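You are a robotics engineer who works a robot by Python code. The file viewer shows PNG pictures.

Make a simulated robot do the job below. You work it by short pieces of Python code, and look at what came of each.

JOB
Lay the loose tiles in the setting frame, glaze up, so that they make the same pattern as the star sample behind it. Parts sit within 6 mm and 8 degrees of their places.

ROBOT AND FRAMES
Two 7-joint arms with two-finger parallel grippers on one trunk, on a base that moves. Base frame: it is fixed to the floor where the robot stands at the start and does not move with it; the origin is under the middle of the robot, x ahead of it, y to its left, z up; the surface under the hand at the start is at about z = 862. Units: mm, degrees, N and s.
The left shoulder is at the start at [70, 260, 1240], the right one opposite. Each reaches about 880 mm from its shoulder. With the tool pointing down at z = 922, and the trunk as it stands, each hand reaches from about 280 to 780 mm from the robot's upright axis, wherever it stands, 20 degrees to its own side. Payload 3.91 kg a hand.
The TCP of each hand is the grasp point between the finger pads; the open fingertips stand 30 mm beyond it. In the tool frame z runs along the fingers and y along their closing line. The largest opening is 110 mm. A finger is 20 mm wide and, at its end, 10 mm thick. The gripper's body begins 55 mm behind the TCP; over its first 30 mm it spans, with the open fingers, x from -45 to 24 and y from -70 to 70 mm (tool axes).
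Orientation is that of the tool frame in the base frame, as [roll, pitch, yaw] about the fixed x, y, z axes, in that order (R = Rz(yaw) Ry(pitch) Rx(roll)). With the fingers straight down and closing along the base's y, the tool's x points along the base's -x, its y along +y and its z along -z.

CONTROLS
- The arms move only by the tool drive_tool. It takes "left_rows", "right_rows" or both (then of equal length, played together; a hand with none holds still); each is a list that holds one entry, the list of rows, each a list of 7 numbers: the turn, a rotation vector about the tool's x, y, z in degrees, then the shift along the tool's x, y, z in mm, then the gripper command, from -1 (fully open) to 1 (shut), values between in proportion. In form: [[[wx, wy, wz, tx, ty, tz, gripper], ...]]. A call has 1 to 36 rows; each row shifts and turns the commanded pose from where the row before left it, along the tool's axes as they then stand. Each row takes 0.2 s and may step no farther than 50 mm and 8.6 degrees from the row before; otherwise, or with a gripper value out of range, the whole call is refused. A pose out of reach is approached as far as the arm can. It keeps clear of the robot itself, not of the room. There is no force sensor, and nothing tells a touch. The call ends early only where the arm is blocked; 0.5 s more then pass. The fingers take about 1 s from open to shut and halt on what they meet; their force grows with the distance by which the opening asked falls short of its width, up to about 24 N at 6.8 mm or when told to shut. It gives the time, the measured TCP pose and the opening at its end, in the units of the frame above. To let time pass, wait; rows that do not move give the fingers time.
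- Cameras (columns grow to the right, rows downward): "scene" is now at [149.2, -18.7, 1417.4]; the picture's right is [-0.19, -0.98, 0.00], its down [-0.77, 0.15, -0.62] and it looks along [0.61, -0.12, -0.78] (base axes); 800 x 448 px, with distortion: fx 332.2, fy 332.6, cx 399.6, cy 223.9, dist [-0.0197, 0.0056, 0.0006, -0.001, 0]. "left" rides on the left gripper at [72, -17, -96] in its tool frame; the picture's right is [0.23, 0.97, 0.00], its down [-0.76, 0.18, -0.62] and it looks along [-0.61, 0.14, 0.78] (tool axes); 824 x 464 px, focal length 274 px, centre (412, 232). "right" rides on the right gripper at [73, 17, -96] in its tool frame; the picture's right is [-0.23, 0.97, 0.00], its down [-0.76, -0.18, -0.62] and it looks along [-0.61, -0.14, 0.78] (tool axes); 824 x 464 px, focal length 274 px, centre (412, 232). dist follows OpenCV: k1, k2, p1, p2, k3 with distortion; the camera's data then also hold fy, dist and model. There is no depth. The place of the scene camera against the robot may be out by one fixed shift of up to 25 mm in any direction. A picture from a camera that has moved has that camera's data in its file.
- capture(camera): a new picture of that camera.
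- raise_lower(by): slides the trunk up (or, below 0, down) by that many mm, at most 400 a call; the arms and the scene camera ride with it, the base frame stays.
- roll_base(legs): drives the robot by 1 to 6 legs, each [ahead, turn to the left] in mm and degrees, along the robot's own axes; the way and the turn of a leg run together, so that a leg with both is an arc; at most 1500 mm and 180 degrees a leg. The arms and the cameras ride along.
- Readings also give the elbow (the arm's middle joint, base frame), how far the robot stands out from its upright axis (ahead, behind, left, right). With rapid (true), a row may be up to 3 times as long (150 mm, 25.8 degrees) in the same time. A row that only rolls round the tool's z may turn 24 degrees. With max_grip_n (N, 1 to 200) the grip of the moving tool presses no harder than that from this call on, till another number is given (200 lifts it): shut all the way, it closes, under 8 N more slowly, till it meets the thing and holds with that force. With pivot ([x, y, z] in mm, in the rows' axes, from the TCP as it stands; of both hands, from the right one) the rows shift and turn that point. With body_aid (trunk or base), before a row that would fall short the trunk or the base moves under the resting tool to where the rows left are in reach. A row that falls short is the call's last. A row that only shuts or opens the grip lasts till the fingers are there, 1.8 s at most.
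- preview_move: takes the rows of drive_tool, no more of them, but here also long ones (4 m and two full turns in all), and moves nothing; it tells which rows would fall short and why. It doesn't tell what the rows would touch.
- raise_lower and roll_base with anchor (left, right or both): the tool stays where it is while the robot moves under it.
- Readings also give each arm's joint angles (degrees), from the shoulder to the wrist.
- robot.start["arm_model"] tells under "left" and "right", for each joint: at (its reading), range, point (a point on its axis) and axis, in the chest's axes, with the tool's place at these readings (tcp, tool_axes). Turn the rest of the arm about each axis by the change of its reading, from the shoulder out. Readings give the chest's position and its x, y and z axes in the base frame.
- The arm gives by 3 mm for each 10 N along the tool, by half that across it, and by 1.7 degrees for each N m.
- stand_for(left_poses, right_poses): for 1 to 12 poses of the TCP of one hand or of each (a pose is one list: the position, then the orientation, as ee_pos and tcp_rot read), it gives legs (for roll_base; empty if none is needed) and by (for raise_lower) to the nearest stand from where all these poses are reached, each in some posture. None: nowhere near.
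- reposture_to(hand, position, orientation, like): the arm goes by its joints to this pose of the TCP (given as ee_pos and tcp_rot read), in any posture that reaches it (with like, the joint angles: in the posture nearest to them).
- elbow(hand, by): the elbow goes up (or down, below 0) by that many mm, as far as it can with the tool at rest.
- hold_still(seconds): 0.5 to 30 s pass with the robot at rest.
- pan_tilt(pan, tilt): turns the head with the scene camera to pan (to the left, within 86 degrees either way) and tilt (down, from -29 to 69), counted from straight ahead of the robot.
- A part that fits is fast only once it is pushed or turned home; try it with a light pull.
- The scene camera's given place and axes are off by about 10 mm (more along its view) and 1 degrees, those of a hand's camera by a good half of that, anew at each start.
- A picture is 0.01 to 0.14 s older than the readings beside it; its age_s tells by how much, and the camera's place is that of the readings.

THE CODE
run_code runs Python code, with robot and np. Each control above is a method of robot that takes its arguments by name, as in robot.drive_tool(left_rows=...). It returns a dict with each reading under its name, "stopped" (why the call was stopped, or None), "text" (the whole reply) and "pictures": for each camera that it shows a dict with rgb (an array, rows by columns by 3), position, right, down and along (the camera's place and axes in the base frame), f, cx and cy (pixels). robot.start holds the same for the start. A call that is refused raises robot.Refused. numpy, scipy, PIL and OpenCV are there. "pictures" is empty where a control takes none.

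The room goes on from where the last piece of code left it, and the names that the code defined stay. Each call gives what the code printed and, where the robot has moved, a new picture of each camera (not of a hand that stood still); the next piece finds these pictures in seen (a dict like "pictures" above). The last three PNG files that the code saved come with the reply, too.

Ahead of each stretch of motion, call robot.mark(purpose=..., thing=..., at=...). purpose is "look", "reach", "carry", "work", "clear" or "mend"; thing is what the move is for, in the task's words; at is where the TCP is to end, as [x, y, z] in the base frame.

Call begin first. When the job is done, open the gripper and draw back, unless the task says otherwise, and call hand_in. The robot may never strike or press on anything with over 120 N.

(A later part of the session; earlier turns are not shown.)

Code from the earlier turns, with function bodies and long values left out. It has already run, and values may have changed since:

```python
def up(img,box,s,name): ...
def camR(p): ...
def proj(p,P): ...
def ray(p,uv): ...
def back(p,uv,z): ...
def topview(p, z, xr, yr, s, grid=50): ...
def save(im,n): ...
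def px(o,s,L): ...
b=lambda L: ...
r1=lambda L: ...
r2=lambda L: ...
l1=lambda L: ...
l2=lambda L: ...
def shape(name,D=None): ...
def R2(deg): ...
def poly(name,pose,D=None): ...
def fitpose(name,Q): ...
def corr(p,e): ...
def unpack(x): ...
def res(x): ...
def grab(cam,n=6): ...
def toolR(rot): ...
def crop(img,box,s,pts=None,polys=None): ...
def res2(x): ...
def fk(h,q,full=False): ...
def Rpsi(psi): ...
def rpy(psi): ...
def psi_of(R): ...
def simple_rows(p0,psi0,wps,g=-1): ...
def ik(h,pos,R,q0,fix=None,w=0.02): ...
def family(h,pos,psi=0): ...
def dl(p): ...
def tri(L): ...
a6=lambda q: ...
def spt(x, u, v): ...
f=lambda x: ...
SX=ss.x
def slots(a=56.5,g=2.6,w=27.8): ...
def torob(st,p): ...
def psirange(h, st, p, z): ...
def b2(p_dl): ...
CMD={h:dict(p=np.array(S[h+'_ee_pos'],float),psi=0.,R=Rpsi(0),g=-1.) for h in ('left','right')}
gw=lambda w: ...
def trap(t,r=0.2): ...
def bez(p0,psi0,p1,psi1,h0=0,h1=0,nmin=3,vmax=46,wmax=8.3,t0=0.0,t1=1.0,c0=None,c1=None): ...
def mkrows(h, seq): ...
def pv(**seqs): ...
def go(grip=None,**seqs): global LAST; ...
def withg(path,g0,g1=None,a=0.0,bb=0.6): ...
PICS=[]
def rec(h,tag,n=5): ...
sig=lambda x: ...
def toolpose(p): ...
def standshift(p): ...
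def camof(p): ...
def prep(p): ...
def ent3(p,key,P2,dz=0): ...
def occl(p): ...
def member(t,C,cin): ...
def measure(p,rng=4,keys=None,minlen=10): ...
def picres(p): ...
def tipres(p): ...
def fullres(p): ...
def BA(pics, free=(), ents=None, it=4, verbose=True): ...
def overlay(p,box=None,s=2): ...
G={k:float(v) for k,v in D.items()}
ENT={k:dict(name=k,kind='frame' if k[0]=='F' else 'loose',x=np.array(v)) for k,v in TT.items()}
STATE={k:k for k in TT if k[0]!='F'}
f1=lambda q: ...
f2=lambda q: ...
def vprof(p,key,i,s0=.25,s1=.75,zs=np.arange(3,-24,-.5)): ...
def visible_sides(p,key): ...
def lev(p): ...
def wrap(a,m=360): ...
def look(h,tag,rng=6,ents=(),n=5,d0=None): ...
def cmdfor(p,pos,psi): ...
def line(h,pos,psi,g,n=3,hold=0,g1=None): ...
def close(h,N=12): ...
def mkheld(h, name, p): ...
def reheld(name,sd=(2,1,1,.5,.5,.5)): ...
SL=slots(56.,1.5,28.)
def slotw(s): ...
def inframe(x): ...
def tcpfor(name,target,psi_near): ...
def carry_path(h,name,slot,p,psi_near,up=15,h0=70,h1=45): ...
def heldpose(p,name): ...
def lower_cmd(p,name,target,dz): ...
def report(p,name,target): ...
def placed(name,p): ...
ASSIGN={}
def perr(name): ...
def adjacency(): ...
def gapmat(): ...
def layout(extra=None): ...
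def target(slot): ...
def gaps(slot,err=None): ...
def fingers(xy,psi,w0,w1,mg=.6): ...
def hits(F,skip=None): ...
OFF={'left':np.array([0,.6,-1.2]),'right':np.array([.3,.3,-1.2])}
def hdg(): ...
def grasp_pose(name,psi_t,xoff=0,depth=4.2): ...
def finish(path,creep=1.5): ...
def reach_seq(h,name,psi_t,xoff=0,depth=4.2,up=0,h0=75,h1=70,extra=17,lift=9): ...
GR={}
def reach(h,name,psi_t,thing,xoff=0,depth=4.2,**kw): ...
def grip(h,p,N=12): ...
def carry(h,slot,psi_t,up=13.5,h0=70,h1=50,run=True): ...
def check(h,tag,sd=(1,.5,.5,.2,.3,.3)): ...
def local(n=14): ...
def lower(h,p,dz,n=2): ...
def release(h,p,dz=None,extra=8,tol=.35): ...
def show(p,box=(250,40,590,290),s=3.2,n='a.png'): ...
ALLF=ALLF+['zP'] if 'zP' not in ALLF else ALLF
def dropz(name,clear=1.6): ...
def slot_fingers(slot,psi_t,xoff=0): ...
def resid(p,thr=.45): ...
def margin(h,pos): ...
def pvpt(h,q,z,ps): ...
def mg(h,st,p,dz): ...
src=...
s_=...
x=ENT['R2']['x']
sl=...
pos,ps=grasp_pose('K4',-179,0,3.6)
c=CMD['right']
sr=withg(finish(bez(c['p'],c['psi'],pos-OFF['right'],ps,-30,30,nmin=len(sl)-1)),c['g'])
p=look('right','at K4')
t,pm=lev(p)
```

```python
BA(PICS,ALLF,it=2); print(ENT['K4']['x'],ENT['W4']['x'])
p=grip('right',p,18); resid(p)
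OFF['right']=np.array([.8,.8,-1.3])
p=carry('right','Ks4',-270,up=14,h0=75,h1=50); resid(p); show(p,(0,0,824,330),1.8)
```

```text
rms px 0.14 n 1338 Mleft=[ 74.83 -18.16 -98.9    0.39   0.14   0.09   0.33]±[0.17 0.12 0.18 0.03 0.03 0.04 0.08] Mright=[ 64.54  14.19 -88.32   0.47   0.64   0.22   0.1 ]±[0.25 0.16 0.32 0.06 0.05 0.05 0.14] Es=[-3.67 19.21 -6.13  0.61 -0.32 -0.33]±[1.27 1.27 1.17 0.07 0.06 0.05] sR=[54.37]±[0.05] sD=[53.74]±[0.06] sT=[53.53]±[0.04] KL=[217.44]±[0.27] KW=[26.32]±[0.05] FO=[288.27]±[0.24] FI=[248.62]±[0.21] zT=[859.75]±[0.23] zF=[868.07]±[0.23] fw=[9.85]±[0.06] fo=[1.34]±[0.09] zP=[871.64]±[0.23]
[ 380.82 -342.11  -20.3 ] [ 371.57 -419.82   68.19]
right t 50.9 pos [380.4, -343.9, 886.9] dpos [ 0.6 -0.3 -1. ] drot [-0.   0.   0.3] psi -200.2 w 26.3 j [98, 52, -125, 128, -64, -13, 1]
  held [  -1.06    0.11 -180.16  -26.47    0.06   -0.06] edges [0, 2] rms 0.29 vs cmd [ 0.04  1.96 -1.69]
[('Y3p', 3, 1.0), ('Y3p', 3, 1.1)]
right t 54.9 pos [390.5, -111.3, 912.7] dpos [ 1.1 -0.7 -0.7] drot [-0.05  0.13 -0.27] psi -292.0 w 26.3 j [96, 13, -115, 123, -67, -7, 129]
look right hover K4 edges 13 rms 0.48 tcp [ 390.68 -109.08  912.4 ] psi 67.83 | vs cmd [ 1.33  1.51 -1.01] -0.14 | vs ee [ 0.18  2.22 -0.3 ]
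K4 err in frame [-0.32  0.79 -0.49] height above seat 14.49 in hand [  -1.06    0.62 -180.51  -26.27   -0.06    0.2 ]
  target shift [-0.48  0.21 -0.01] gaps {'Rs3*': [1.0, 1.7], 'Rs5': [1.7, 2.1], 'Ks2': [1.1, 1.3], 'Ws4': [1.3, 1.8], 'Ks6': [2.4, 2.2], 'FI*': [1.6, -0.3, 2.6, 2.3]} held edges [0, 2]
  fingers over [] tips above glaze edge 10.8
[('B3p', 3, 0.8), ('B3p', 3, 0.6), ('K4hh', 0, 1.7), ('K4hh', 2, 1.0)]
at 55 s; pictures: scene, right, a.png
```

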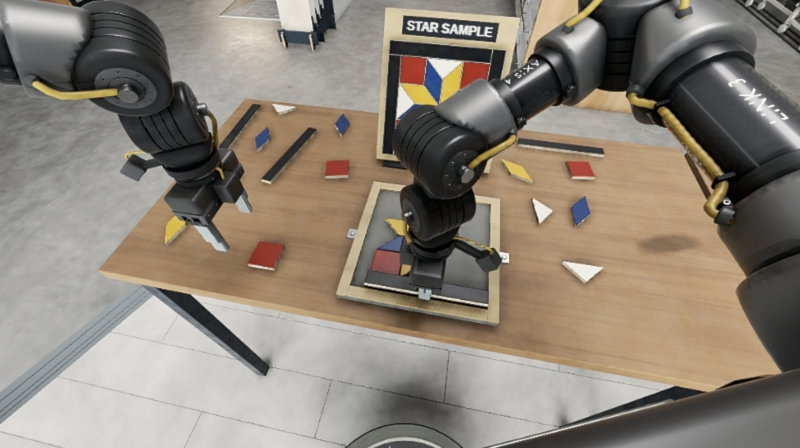

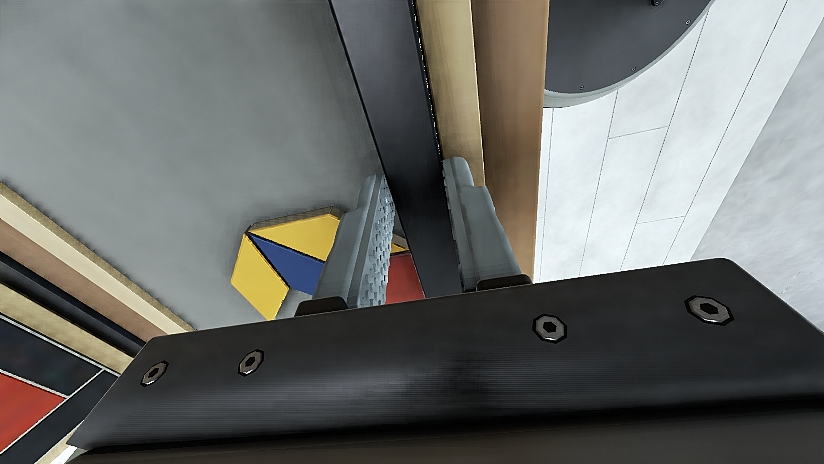

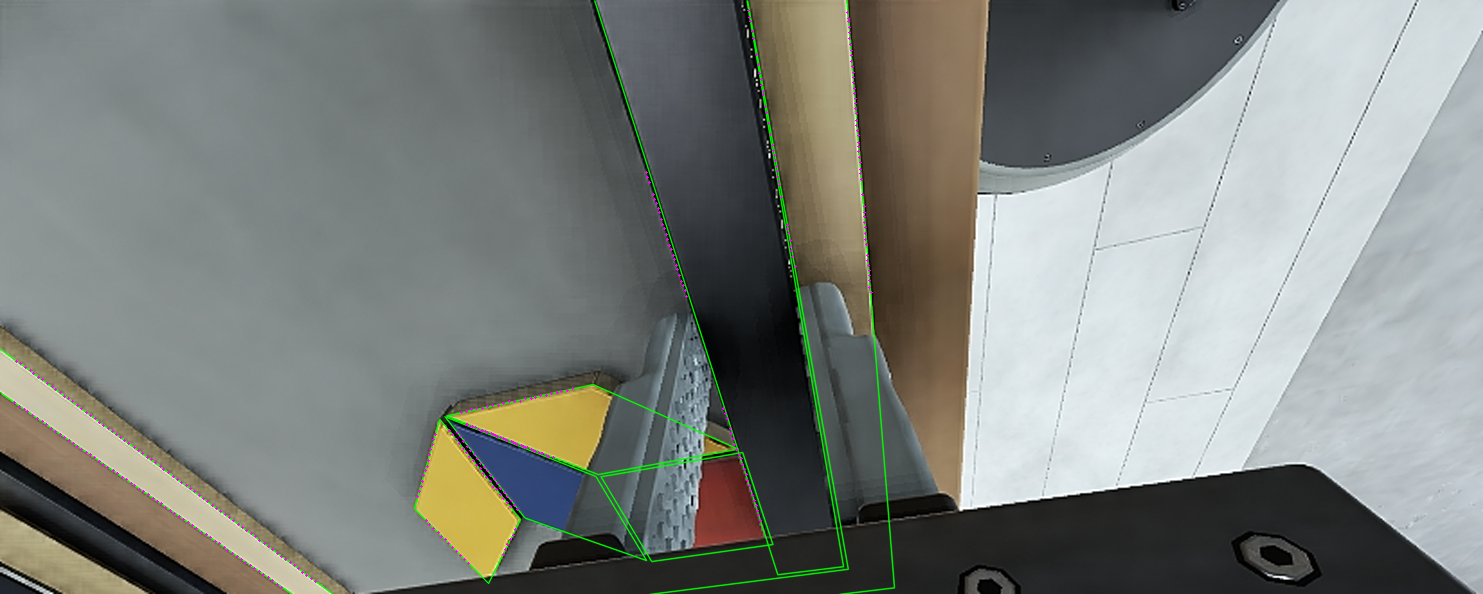

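```python
ph=PICS[-2]; k=STATE['K4']; ENT[k]['x']=ENT[ph['state']['K4']]['x'].copy()
def bright(p,g=.6):
    q=dict(p); q['rgb']=(255*(p['rgb']/255.)**g).astype(np.uint8); return q
save(np.hstack([overlay(bright(q),(320,0,480,305),4.4) for q in (ph,p)]),'a.png')
```

```text
at 55 s; pictures: a.png
```

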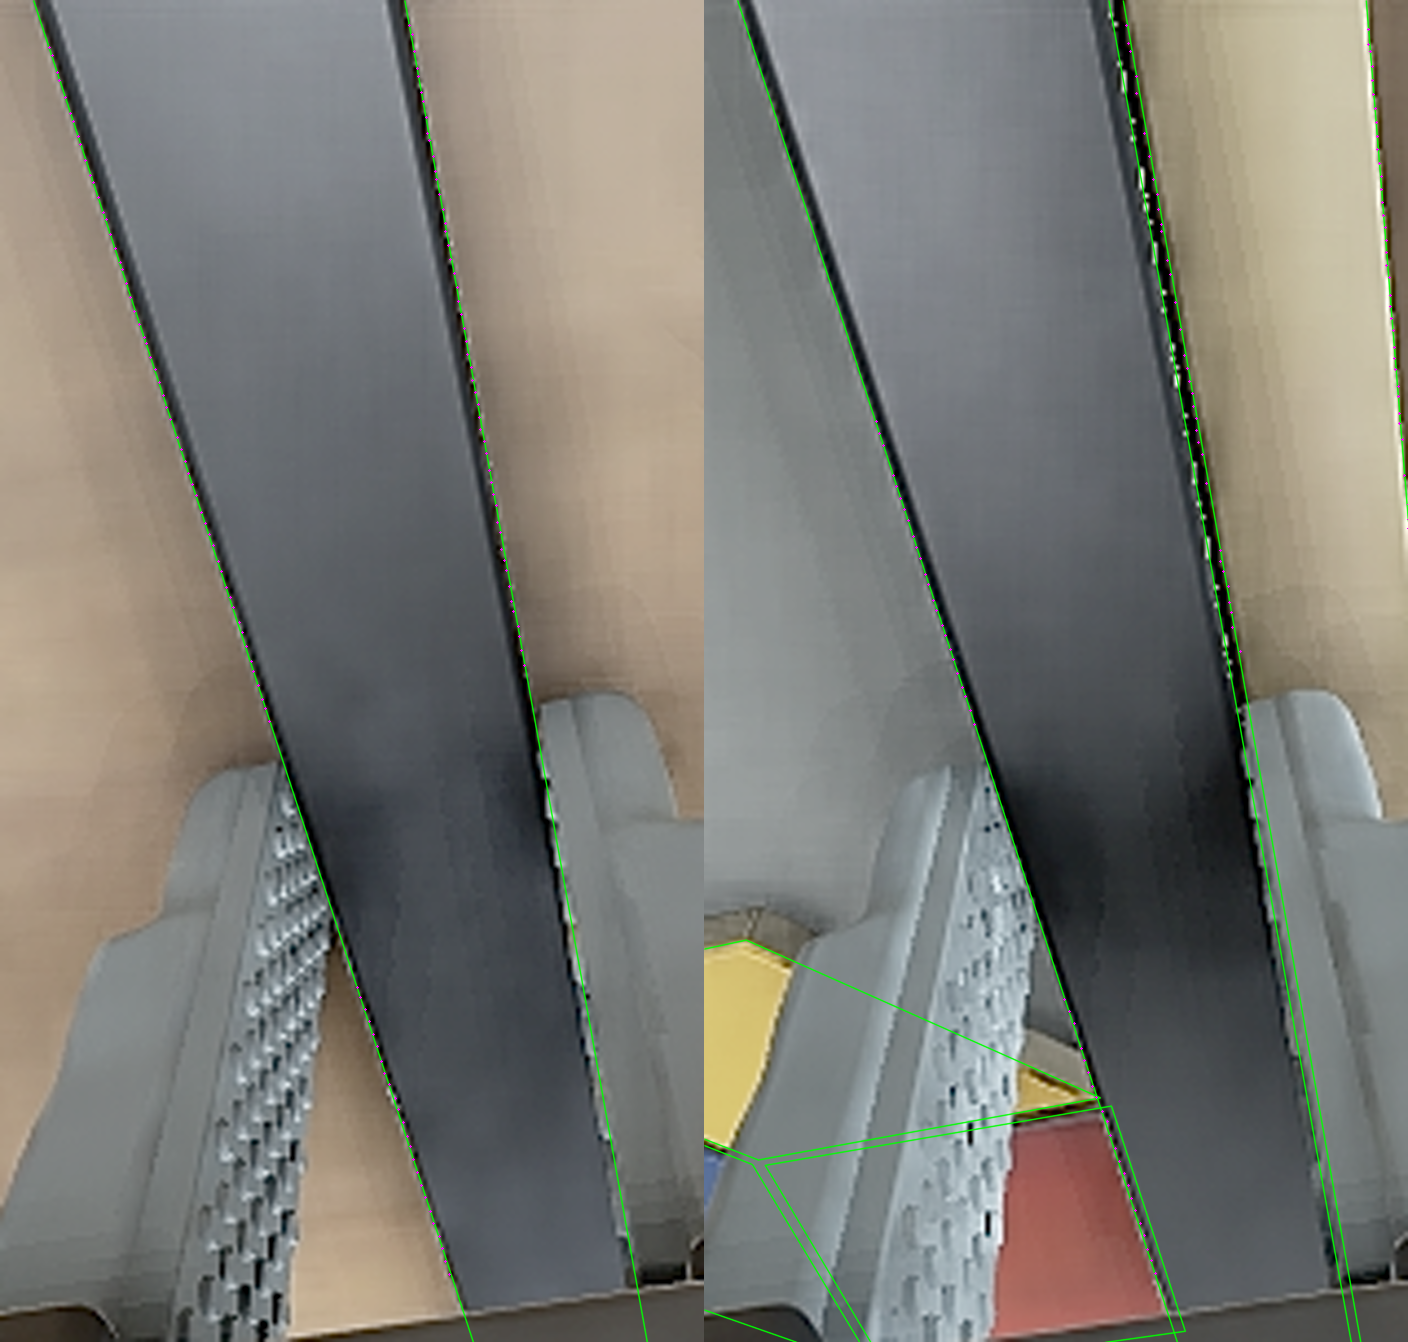

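```python
src=open('vis.py').read()
src=src.replace("        if e['kind']=='held' and e['hand']!=p['cam']: continue\n        m=m0","        if e['kind']=='held' and (e['hand']!=p['cam'] or (t=='K' and not p['tag'].startswith('held'))): continue\n        m=m0")
open('vis.py','w').write(src); exec(src)
s_=open('act.py').read()
s_=s_.replace("k=reheld(name,(.02,)+tuple(sd[1:]) if name[0]=='K' else sd); p=look","k=STATE[name] if name[0]=='K' else reheld(name,sd); p=look")
open('act.py','w').write(s_); exec(s_)
STATE['K4']=ph['state']['K4']; p['state']['K4']=STATE['K4']
measure(p,2); BA(PICS,ALLF,it=3); resid(p)
tg=target('Ks4'); e,hz=report(p,'K4',tg); print(gaps('Ks4',e+tg-SL['Ks4']),lev(p)[0]-p['cmd']['p'])
def ends(p,name):
    V=ent3(p,p['state'][name],None); print('  corner heights above seat',(V[:,2]-G['zP']).round(1))
ends(p,'K4')
```

```text
rms px 0.13 n 1390 Mleft=[ 74.82 -18.18 -98.93   0.39   0.13   0.11   0.33]±[0.17 0.11 0.18 0.03 0.03 0.04 0.08] Mright=[ 64.49  14.12 -88.39   0.44   0.62   0.23   0.1 ]±[0.23 0.14 0.28 0.05 0.05 0.04 0.13] Es=[-3.44 19.17 -6.32  0.61 -0.31 -0.31]±[1.27 1.26 1.16 0.07 0.06 0.05] sR=[54.38]±[0.05] sD=[53.76]±[0.06] sT=[53.54]±[0.04] KL=[217.51]±[0.27] KW=[26.31]±[0.05] FO=[288.4]±[0.23] FI=[248.72]±[0.2] zT=[859.73]±[0.22] zF=[868.05]±[0.22] fw=[9.84]±[0.06] fo=[1.34]±[0.09] zP=[871.63]±[0.22]
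[('B3p', 3, 0.8), ('B3p', 3, 0.5)]
K4 err in frame [ 0.15  0.77 -0.14] height above seat 14.37 in hand [  -1.08    0.1  -180.14  -26.46    0.05   -0.03]
{'Rs3*': [1.2, 1.5], 'Rs5': [1.6, 1.8], 'Ks2': [1.2, 1.2], 'Ws4': [1.3, 1.7], 'Ks6': [1.8, 1.7], 'FI*': [1.4, 0.8, 2.5, 2.4]} [ 1.33  1.29 -0.95]
  corner heights above seat [14.5 14.2 14.2 14.6]
at 55 s; pictures: none, as the robot has not moved
```

```python
p=lower('right',p,6.3); resid(p); ends(p,'K4')
```

```text
right t 56.0 pos [390.0, -111.5, 904.0] dpos [ 1.1 -0.3 -1.3] drot [ 0.04  0.09 -0.11] psi -291.9 w 26.3 j [95, 13, -116, 122, -66, -8, 129]
look right down K4 edges 10 rms 0.29 tcp [ 389.76 -110.42  903.7 ] psi 68.00 | vs cmd [ 0.84  0.82 -1.64] -0.12 | vs ee [-0.24  1.08 -0.3 ]
K4 err in frame [-0.29 -0.6   0.03] height above seat 5.59 in hand [  -1.08    0.1  -180.14  -26.46    0.05   -0.03]
  target shift [-0.48  0.21 -0.01] gaps {'Rs3*': [2.0, 2.2], 'Rs5': [1.7, 1.8], 'Ks2': [2.1, 2.1], 'Ws4': [1.4, 1.7], 'Ks6': [1.8, 1.9], 'FI*': [0.6, 0.7, 1.1, 1.1]} held edges []
  fingers over [] tips above glaze edge 2.0
[('B3p', 3, 0.7), ('Y3p', 2, 0.5)]
  corner heights above seat [5.6 5.5 5.6 5.7]
at 56 s; pictures: scene, right
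```

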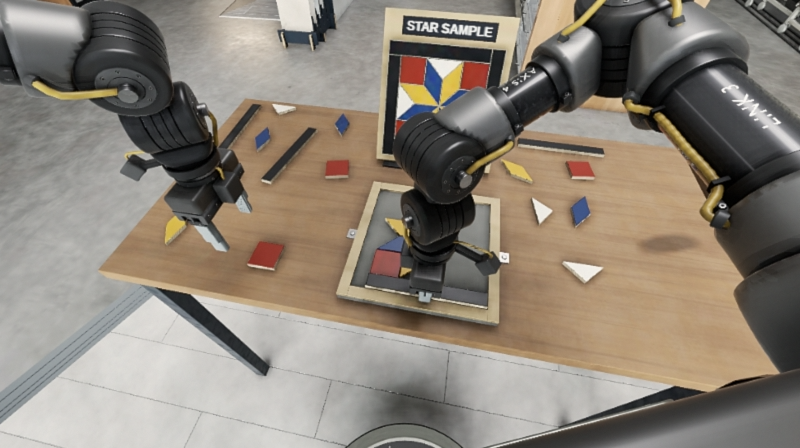

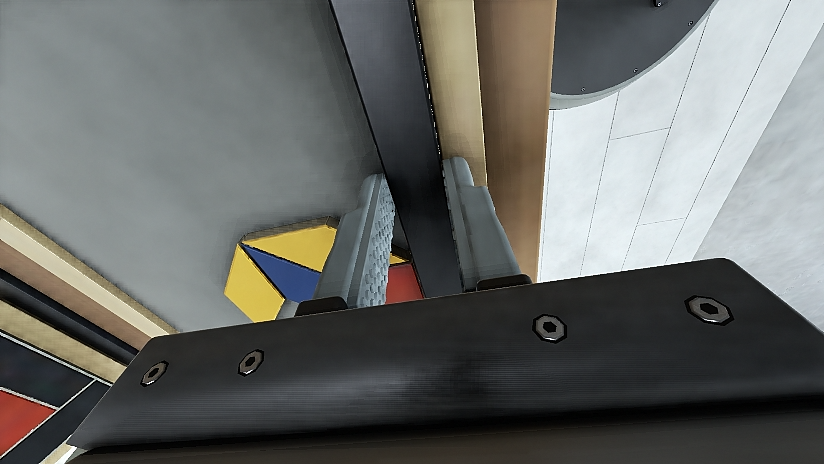

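```python
p=lower('right',p,1.1); ends(p,'K4')
e,hz=report(p,'K4',target('Ks4'))
save(overlay(bright(p),(320,0,500,305),3.6),'a.png')
```

```text
right t 56.9 pos [391.2, -110.9, 900.5] dpos [ 1.8 -0.1 -0.3] drot [ 0.04  0.09 -0.08] psi -291.9 w 26.3 j [95, 13, -116, 122, -66, -8, 128]
look right down K4 edges 11 rms 0.62 tcp [ 390.71 -109.37  899.88] psi 67.95 | vs cmd [ 1.29  1.43 -0.96] -0.14 | vs ee [-0.49  1.53 -0.62]
K4 err in frame [ 0.18  0.73 -0.02] height above seat 1.80 in hand [  -1.08    0.1  -180.14  -26.46    0.05   -0.03]
  target shift [-0.48  0.21 -0.01] gaps {'Rs3*': [1.4, 1.7], 'Rs5': [1.6, 1.7], 'Ks2': [1.2, 1.2], 'Ws4': [1.3, 1.7], 'Ks6': [1.7, 1.6], 'FI*': [1.2, 1.1, 2.4, 2.4]} held edges []
  fingers over [] tips above glaze edge -1.7
  corner heights above seat [1.8 1.7 1.8 1.9]
K4 err in frame [ 0.18  0.73 -0.02] height above seat 1.80 in hand [  -1.08    0.1  -180.14  -26.46    0.05   -0.03]
at 57 s; pictures: scene, right, a.png
```

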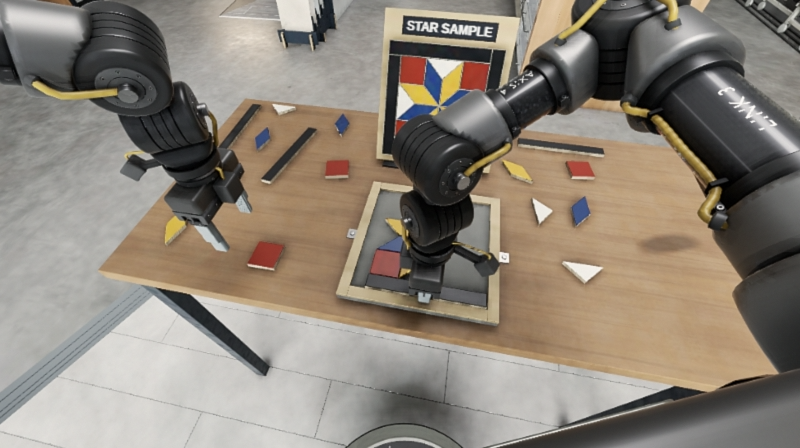

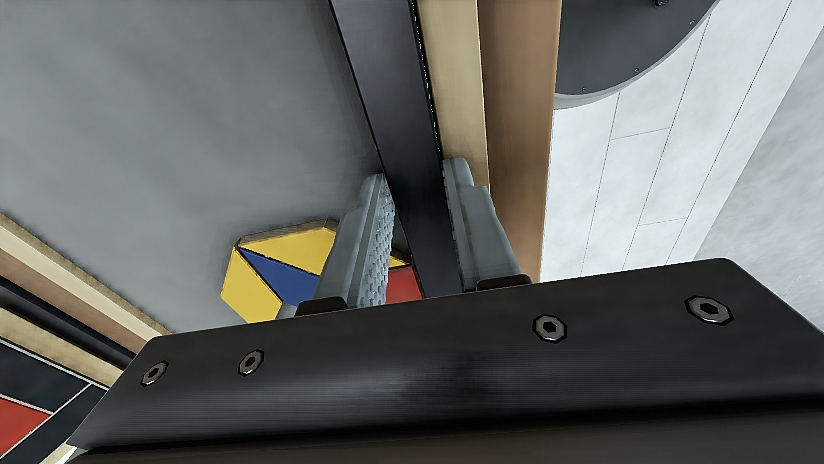

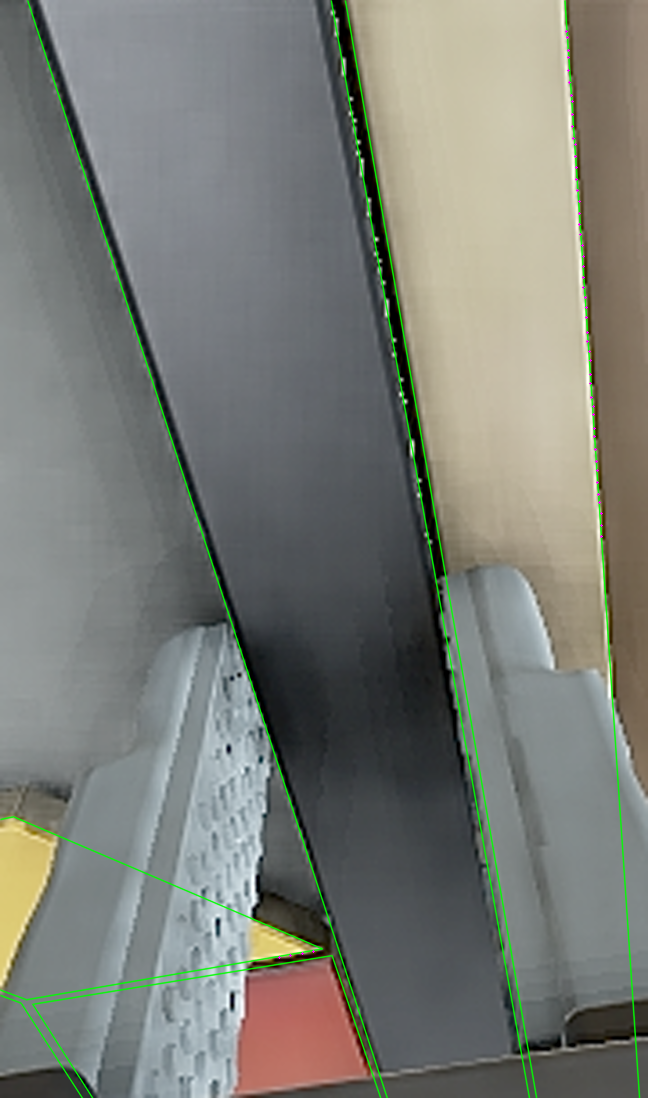

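```python
s_=open('act.py').read()
s_=s_.replace("""def lower(h,p,dz,n=2):
    name=GR[h][0]; pos,ps=lower_cmd(p,name,target(ASSIGN[name]),dz);""","""def smooth(h,p,pos,ps):
    name=GR[h][0]; L=[q for q in PICS[-6:] if q['cam']==h and q['tag'] in ('hover '+name,'down '+name)]
    o=np.array([np.r_[lev(q)[0]-q['cmd']['p'],wrap(lev(q)[1]-q['cmd']['psi'])] for q in L]); w=np.array([.6 if q['tag'][0]=='h' else 1 for q in L]); w[-1]*=1.4
    d=o[-1]-w@o/w.sum(); return pos+d[:3],ps+d[3]
def lower(h,p,dz,n=2):
    name=GR[h][0]; pos,ps=smooth(h,p,*lower_cmd(p,name,target(ASSIGN[name]),dz));""")
s_=s_.replace("""    pos=c['p']+(pos-c['p'])*[.75,.75,1]; ps=c['psi']+(ps-c['psi'])*.9
""","""    pos,ps=smooth(h,p,pos,ps)
""").replace("ENT[key]=dict(name=name,kind='placed'","ENT[key]=dict(name=name,kind='placed'")
s_=s_.replace("go(**{h:s}); k=placed(name,p); q=look(h,'open '+name,ents=[k],rng=4); local()","""go(**{h:s}); k=placed(name,p)
    if name[0]=='K':
        q=look(h,'open '+name,rng=3); q2=dict(q); q2['state']=dict(q['state']); q2['state'][name]=p['state'][name]; hp,_=heldpose(q2,name)
        ENT[k]['x']=hp.copy(); ENT[k]['pri']=(hp.copy(),np.array([.3,.3,.15])); measure(q,2)
    else: q=look(h,'open '+name,ents=[k],rng=4)
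    local()""")
open('act.py','w').write(s_); exec(s_)
p=release('right',p,0.9); resid(p); save(overlay(bright(p),(220,0,520,305),3.4),'a.png')
```

```text
right t 57.8 pos [389.6, -111.8, 900.5] dpos [ 0.5 -0.6  0.3] drot [-0.09  0.04  0.1 ] psi -291.9 w 34.4 j [95, 13, -116, 122, -66, -9, 128]
look right open K4 edges 15 rms 0.93 tcp [ 390.22 -109.89  899.13] psi 68.23 | vs cmd [ 1.1   1.28 -1.05] 0.13 | vs ee [ 0.62  1.91 -1.37]
  PLACED K4 Ks4 [-1.52  0.25  0.26] gaps {'Rs3*': [3.2, 3.2], 'Rs5': [1.9, 1.8], 'Ks2': [1.7, 1.6], 'Ws4': [1.7, 1.8], 'Ks6': [2.0, 2.1], 'FI*': [-0.6, 0.4, 1.6, 1.8]} edges [2] own rms 0.44
[('Y3p', 2, 0.7), ('Y3p', 2, 0.7), ('R3p', 2, 1.8), ('R3p', 2, 1.7), ('K4p', 2, 0.6)]
at 58 s; pictures: scene, right, a.png
```

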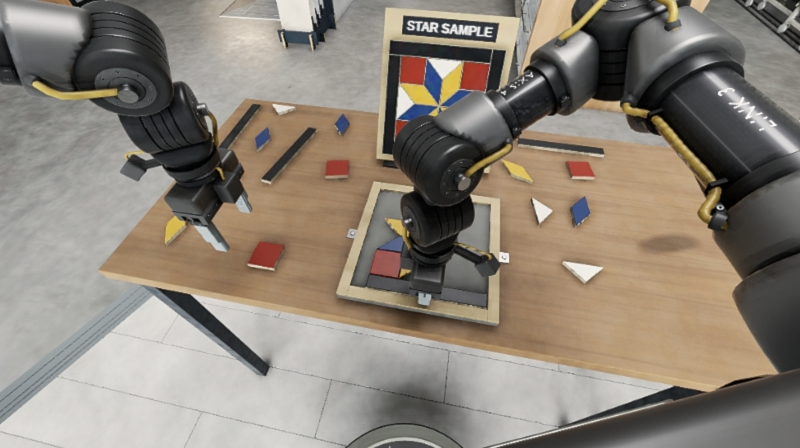

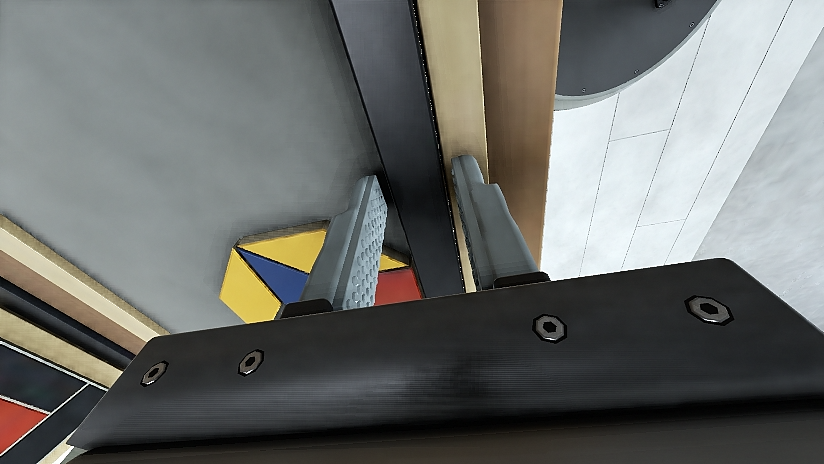

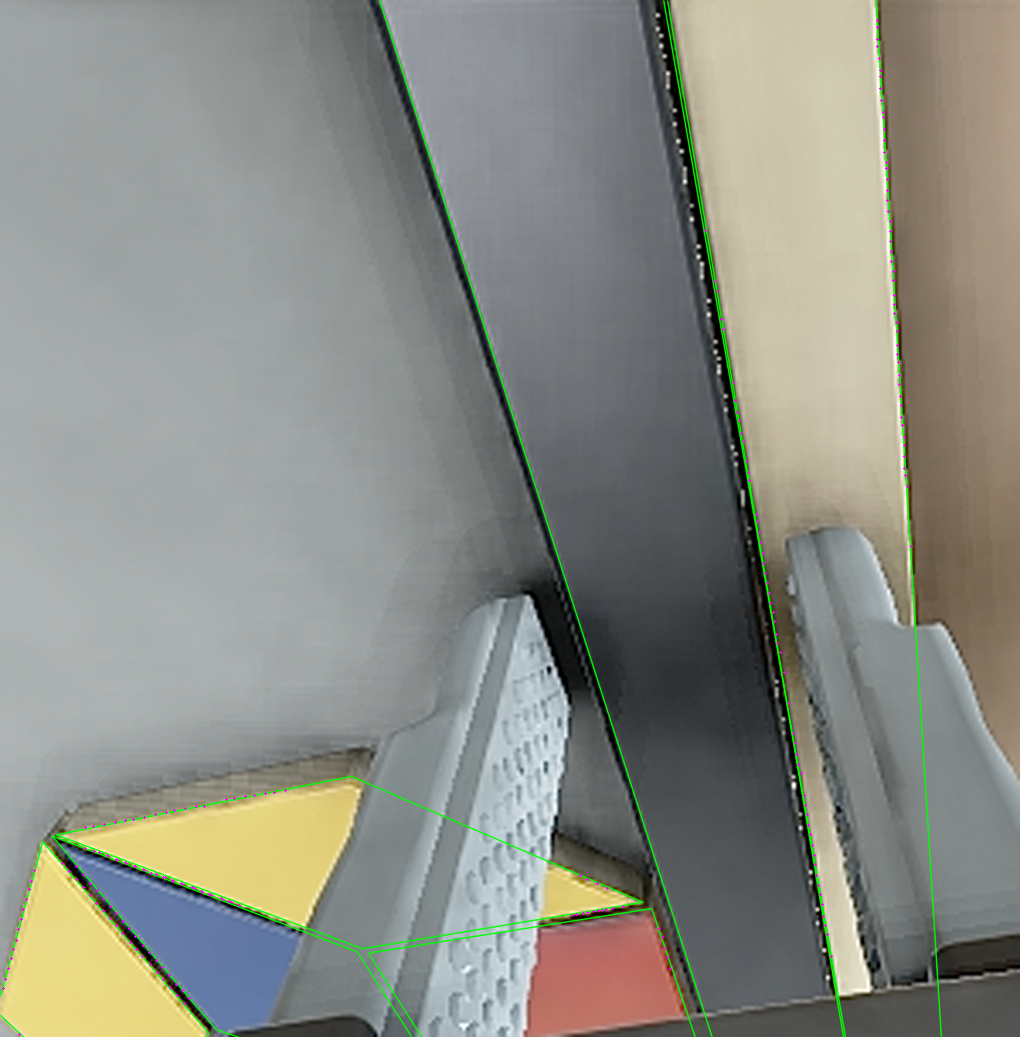

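```python
src=open('vis.py').read()
src=src.replace("    if t=='K': return sig((cin.mean()+12-C.mean(-1))/7)*sig((16-np.abs(R-B))/5)",
"    if t=='K':\n        L=C.mean(-1); lo=L.min(); hi=max(L[L.argmin():].max(),lo+30); return np.clip(1-(L-lo)/min(hi-lo,70),0,1)*(lo<75)")
src=src.replace("            mg=5 if t in 'WYB' else 3","            if t=='K' and e['kind']=='placed' and np.abs(inframe(np.r_[((A+Bv)/2)[:2],0])[:2]).max()>119: continue\n            mg=5 if t in 'WYB' else 3")
open('vis.py','w').write(src); exec(src)
k=STATE['K4']; ENT[k]['x']=ENT[k]['pri'][0].copy(); print(perr('K4'))
measure(p,2); local(); measure(p,2); local(); print(perr('K4'),gaps('Ks4')); resid(p)
save(overlay(bright(p),(300,0,500,305),3),'a.png')
for sl,opts in (('Ys5',(-90,-135)),('Rs5',(0,)),('Bs4',(-135,-180))):
    for ps in opts: print(sl,ps,[(xo,slot_fingers(sl,ps,xo)) for xo in (-3,0,3)])
print({k:np.r_[dl(ENT[k]['x']),ENT[k]['x'][2]-hdg()].round(1) for k in ('Y4','R4','B4','W3','W4','K3')})
```

```text
[-0.52  0.25  0.25]
[-0.52  0.25  0.21] {'Rs3*': [2.1, 2.1], 'Rs5': [1.7, 1.6], 'Ks2': [1.7, 1.6], 'Ws4': [1.5, 1.6], 'Ks6': [1.5, 1.6], 'FI*': [0.5, 1.3, 1.7, 1.8]}
[('Y3p', 2, 0.6), ('Y3p', 2, 0.7), ('R3p', 2, 1.8), ('R3p', 2, 1.7)]
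Ys5 -90 [(-3, []), (0, []), (3, [])]
Ys5 -135 [(-3, []), (0, []), (3, [])]
Rs5 0 [(-3, []), (0, []), (3, [])]
Bs4 -135 [(-3, ['Y3']), (0, ['Y3']), (3, [])]
Bs4 -180 [(-3, ['Y3']), (0, ['Y3']), (3, ['Y3'])]
{'Y4': array([ 769. , -128. ,   48.1]), 'R4': array([ 804. , -283.8,    8.6]), 'B4': array([ 666.2, -264.7,  -17.6]), 'W3': array([ 648.8, -183.7,  189.1]), 'W4': array([ 502.6, -249.1,   90.4]), 'K3': array([ 884.4, -243.5,   89.9])}
at 58 s; pictures: a.png
```

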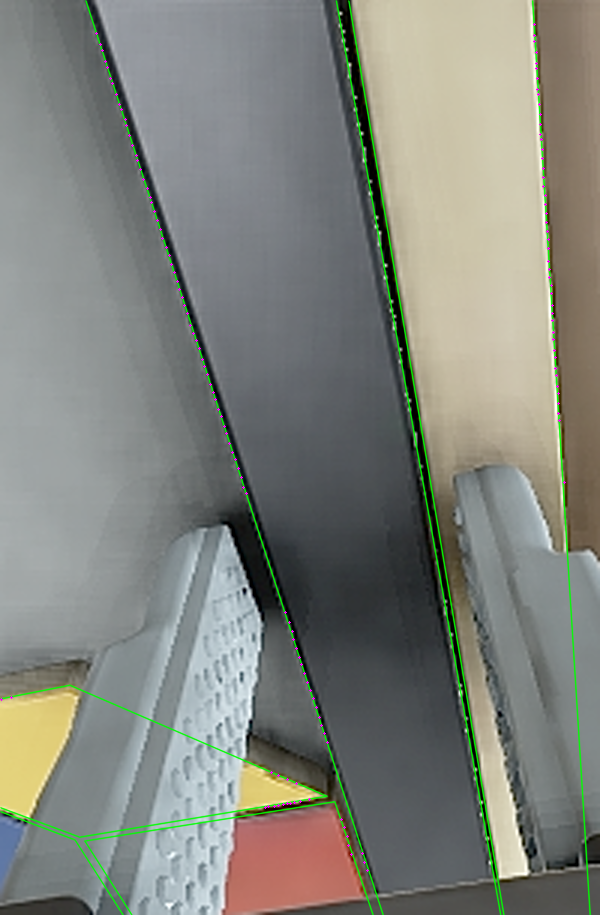

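```python
def handpts(h):
    P=[]
    for z in (55,85,115):
        P+=[[x,y,z] for x in np.linspace(-24,45,4) for y in np.linspace(-72,72,9)]
    for z in (130,160,190,220,250,280):
        P+=[[55*np.cos(a),55*np.sin(a),z] for a in np.arange(0,6.28,.39)]
    s=-17 if h=='left' else 17
    P+=[[x,s+y,z] for x in (-50,-80,-110) for y in (-30,0,30) for z in (75,105,135)]
    P+=[[x,y,z] for x in (-10,10) for y in (-45,45) for z in (-30,0,30)]
    return np.array(P,float)
def sample_clear(h,seq,extra=None):
    o=spt(SX,0,0); ux=spt(SX,1,0)-o; uy=spt(SX,0,1)-o; un=np.cross(ux,uy); HP=handpts(h); m=1e9
    if extra is not None: HP=np.r_[HP,extra]
    for s_ in seq:
        Q=np.c_[HP[:,:2]@R2(s_[1]).T,HP[:,2]]+s_[0]-o
        d=np.c_[np.abs(Q@ux)-141,np.abs(Q@uy-22)-165,np.abs(Q@un+8)-10]; m=min(m,np.linalg.norm(np.clip(d,0,None),axis=1).min())
    return round(m,1)
s_=open('act.py').read()
s_=s_.replace("extra=17,lift=9):","extra=17,lift=9,bow=(0,0)):").replace("pos,ps,h0,h1,nmin=7,t0=.03,t1=.88))","pos,ps,h0,h1,nmin=7,t0=.03,t1=.88,c1=pos+np.r_[b2(bow),h1]))")
s_=s_.replace("    if 'every' not in t: raise RuntimeError(t)\n    robot.mark(purpose='reach'","    cl=sample_clear(h,s); print('  sample clearance',cl)\n    if 'every' not in t or cl<15: raise RuntimeError(t)\n    robot.mark(purpose='reach'")
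s_=s_.replace("def carry(h,slot,psi_t,up=13.5,h0=70,h1=50,run=True):","def carry(h,slot,psi_t,up=13.5,h0=70,h1=50,bow=(0,0),t0=None):").replace("t0=.16 if name[0]=='K' else .08,t1=.88)),1.)","t0=t0 or (.16 if name[0]=='K' else .08),t1=.88,c0=c['p']+np.r_[b2(bow),h0])),1.)")
s_=s_.replace("    if 'every' not in t: raise RuntimeError(t)\n    robot.mark(purpose='carry'","    cl=sample_clear(h,s,np.array([[x,y,-33.] for x in np.linspace(-109,109,9) for y in (-13,13)]) if name[0]=='K' else None); print('  sample clearance',cl)\n    if 'every' not in t or cl<15: raise RuntimeError(t)\n    robot.mark(purpose='carry'")
open('act.py','w').write(s_); exec(s_)
OFF['right']=np.array([.8,1.2,-1.2])
p=reach('right','Y4',-289,'yellow rhombus tile',depth=4.6,up=16,bow=(-15,-20)); resid(p); show(p,(150,0,700,300),2.2)
```

```text
Y4 grasp at [ 664.12 -408.21  885.13] psi -311.6 finger hits []
  sample clearance 23.0
right t 61.9 pos [664.7, -408.3, 900.5] dpos [ 1.4  1.1 -1.8] drot [0.07 0.07 0.09] psi -311.6 w 55.3 j [92, 24, -128, 41, -65, 28, 65]
look right at Y4 edges 11 rms 0.30 tcp [ 664.7  -406.47  900.09] psi 48.66 | vs cmd [ 1.37  2.94 -2.24] 0.25 | vs ee [-0.    1.83 -0.41]
  to do (hand axes) [ -1.13  -1.03 -14.96  -0.07]
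[('K3', 3, -0.5), ('Y4', 3, -1.2)]
at 62 s; pictures: scene, right, a.png
```

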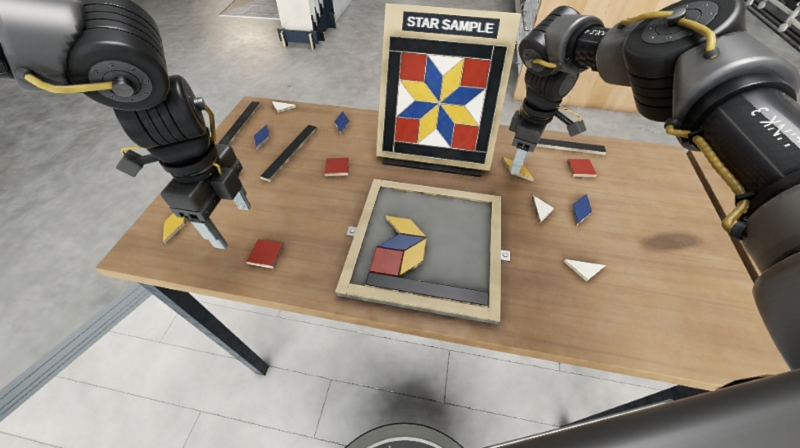

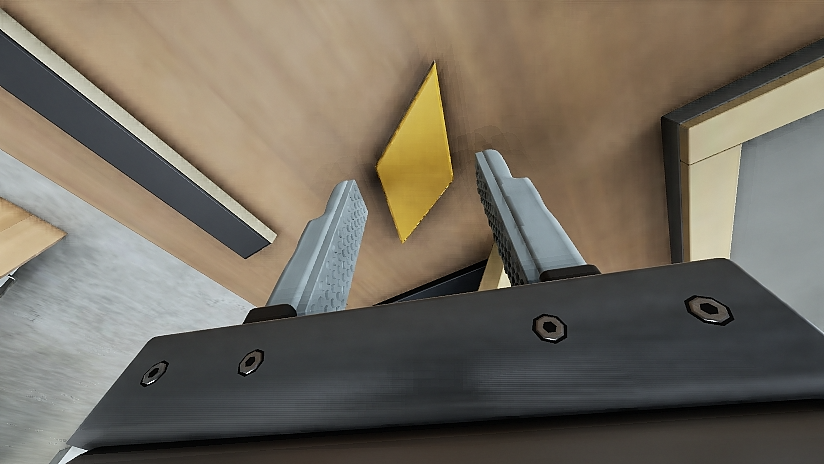

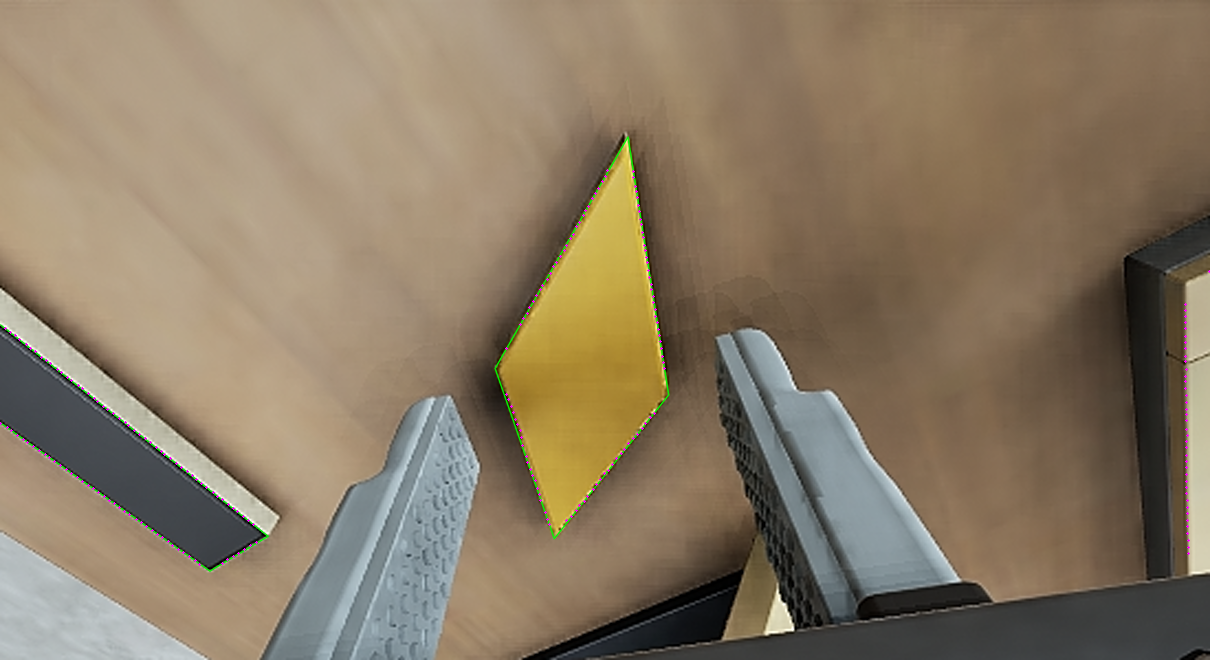

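```python
p=grip('right',p)
OFF['right']=np.array([1.1,1.3,-1.1])
p=carry('right','Ys5',-270,bow=(-15,-15),h0=80); resid(p); show(p,(150,0,700,300),2.4)
```

```text
right t 64.0 pos [664.4, -412.6, 887.4] dpos [ 1.1 -1.7  0. ] drot [0.   0.   0.26] psi -311.7 w 37.6 j [90, 23, -128, 39, -64, 29, 64]
  held [  0.48   0.04 -22.49 -25.53   0.13   0.17] edges [0, 1, 2, 3] rms 0.15 vs cmd [ 1.84  1.77 -2.14]
  sample clearance 24.4
right t 67.0 pos [457.6, -179.0, 910.0] dpos [-1.6 -0.7 -1.8] drot [ 0.28 -0.11 -0.07] psi -292.0 w 37.6 j [97, 25, -114, 114, -68, -3, 109]
look right hover Y4 edges 16 rms 0.43 tcp [ 458.54 -177.09  910.53] psi 67.85 | vs cmd [-0.68  1.2  -1.23] -0.12 | vs ee [0.94 1.91 0.53]
Y4 err in frame [-1.54 -0.17 -0.24] height above seat 13.18 in hand [  0.89  -0.02 -22.61 -25.72   0.08   0.49]
  target shift [-0.03 -0.09  0.13] gaps {'Bs4': [1.3, 1.7], 'Bs6': [2.3, 1.9], 'Rs5': [0.9, 0.8], 'Ws6': [1.9, 1.8]} held edges [0, 1, 2, 3]
  fingers over [] tips above glaze edge 8.9
[('B3p', 0, 0.9), ('B3p', 0, 0.5), ('B3p', 3, 1.2), ('B3p', 3, 0.8), ('Y3p', 1, -1.3)]
at 67 s; pictures: scene, right, a.png
```

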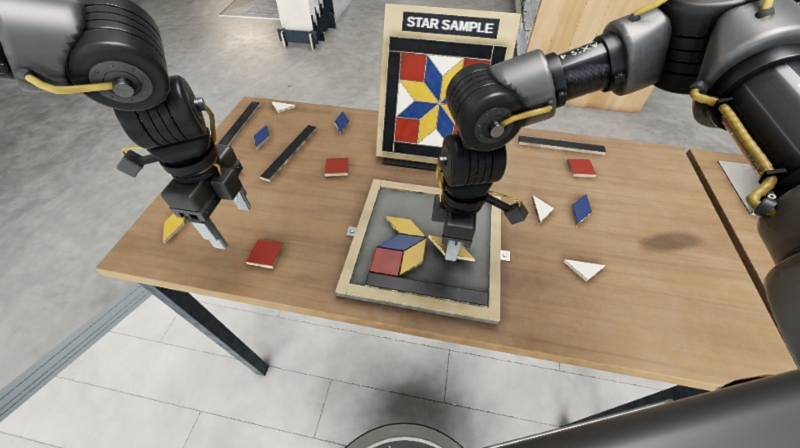

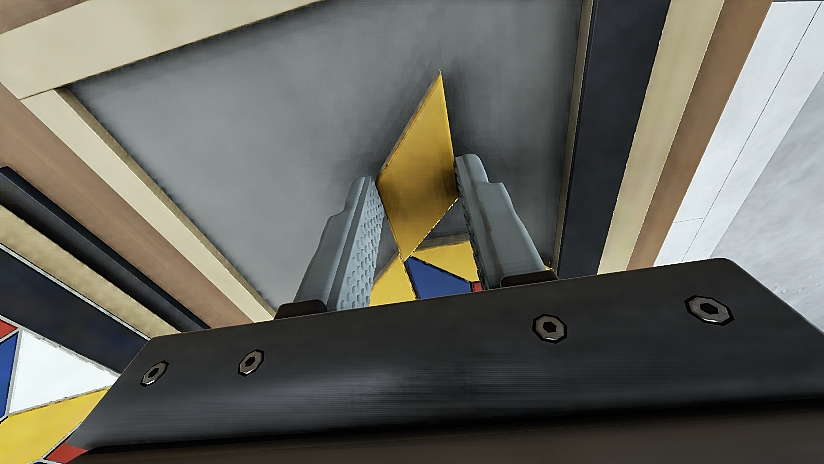

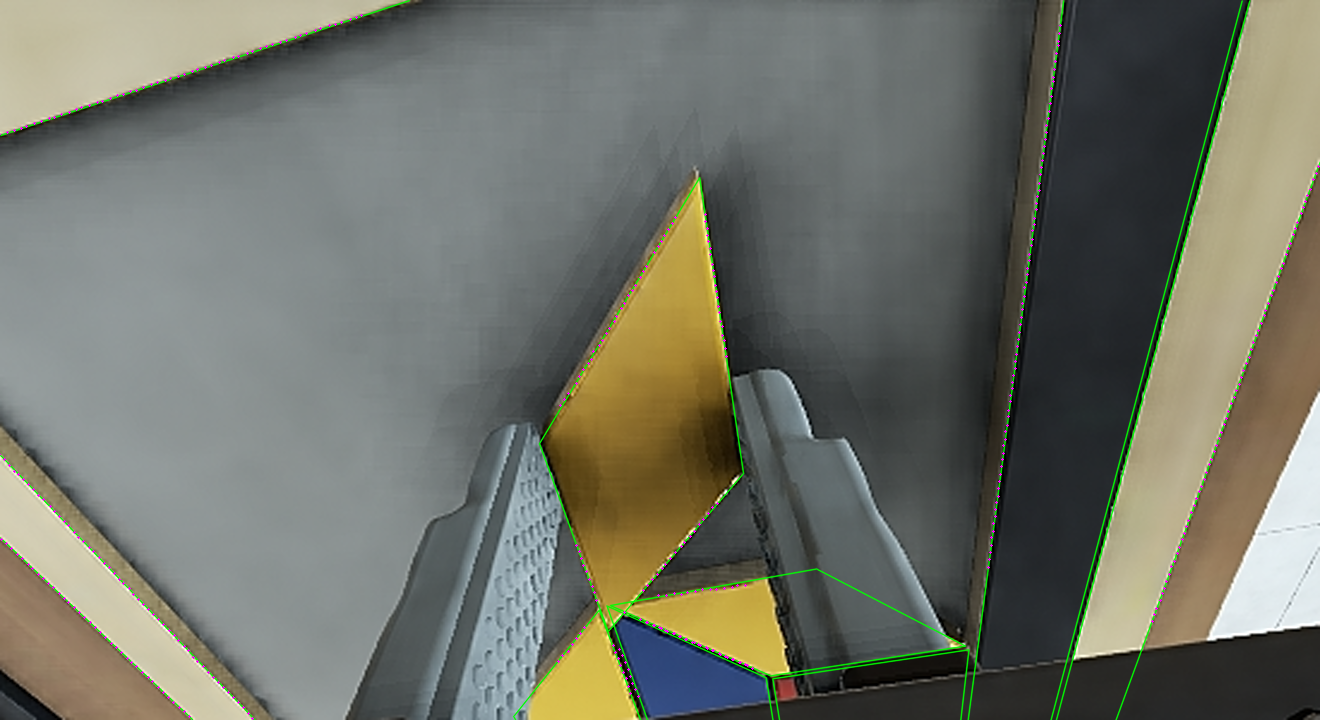

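```python
p=lower('right',p,1.2,n=3)
e,hz=report(p,'Y4',target('Ys5'))
if np.abs(e[:2]).max()<1.6 and hz<2.5:
    p=release('right',p,0.3); resid(p); show(p,(250,30,600,300),3)
```

```text
right t 68.1 pos [461.7, -179.4, 899.3] dpos [ 1.  -0.7 -0.5] drot [ 0.28 -0.11  0.19] psi -291.8 w 37.6 j [97, 24, -116, 113, -66, -3, 108]
look right down Y4 edges 16 rms 0.34 tcp [ 460.72 -177.47  898.85] psi 68.33 | vs cmd [ 0.01  1.25 -0.93] 0.12 | vs ee [-0.98  1.93 -0.45]
Y4 err in frame [0.61 0.11 0.32] height above seat 1.55 in hand [  0.7    0.01 -22.54 -25.67   0.08   0.39]
  target shift [-0.03 -0.1   0.12] gaps {'Bs4': [1.8, 1.7], 'Bs6': [1.4, 1.7], 'Rs5': [1.9, 2.2], 'Ws6': [1.5, 1.8]} held edges [0, 1, 2, 3]
  fingers over [] tips above glaze edge -2.8
Y4 err in frame [0.61 0.11 0.32] height above seat 1.55 in hand [  0.7    0.01 -22.54 -25.67   0.08   0.39]
right t 68.9 pos [461.7, -178.3, 898.3] dpos [ 1.4  0.3 -0.3] drot [0.35 0.07 0.04] psi -292.0 w 46.2 j [97, 24, -116, 113, -66, -3, 108]
look right open Y4 edges 16 rms 0.37 tcp [ 461.31 -177.18  897.53] psi 67.84 | vs cmd [ 1.   1.4 -1.1] -0.12 | vs ee [-0.39  1.12 -0.77]
  PLACED Y4 Ys5 [ 0.8   0.44 -0.01] gaps {'Bs4': [1.7, 1.8], 'Bs6': [1.4, 1.5], 'Rs5': [2.1, 2.0], 'Ws6': [1.6, 1.7]} edges [0, 1, 2, 3] own rms 0.37
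[('B3p', 0, -0.5), ('B3p', 0, 0.9), ('B3p', 3, 0.7), ('Y3p', 1, 0.5), ('Y4p', 3, -0.9), ('FO', 2, -0.5), ('FO', 2, -0.6)]
at 69 s; pictures: scene, right, a.png
```

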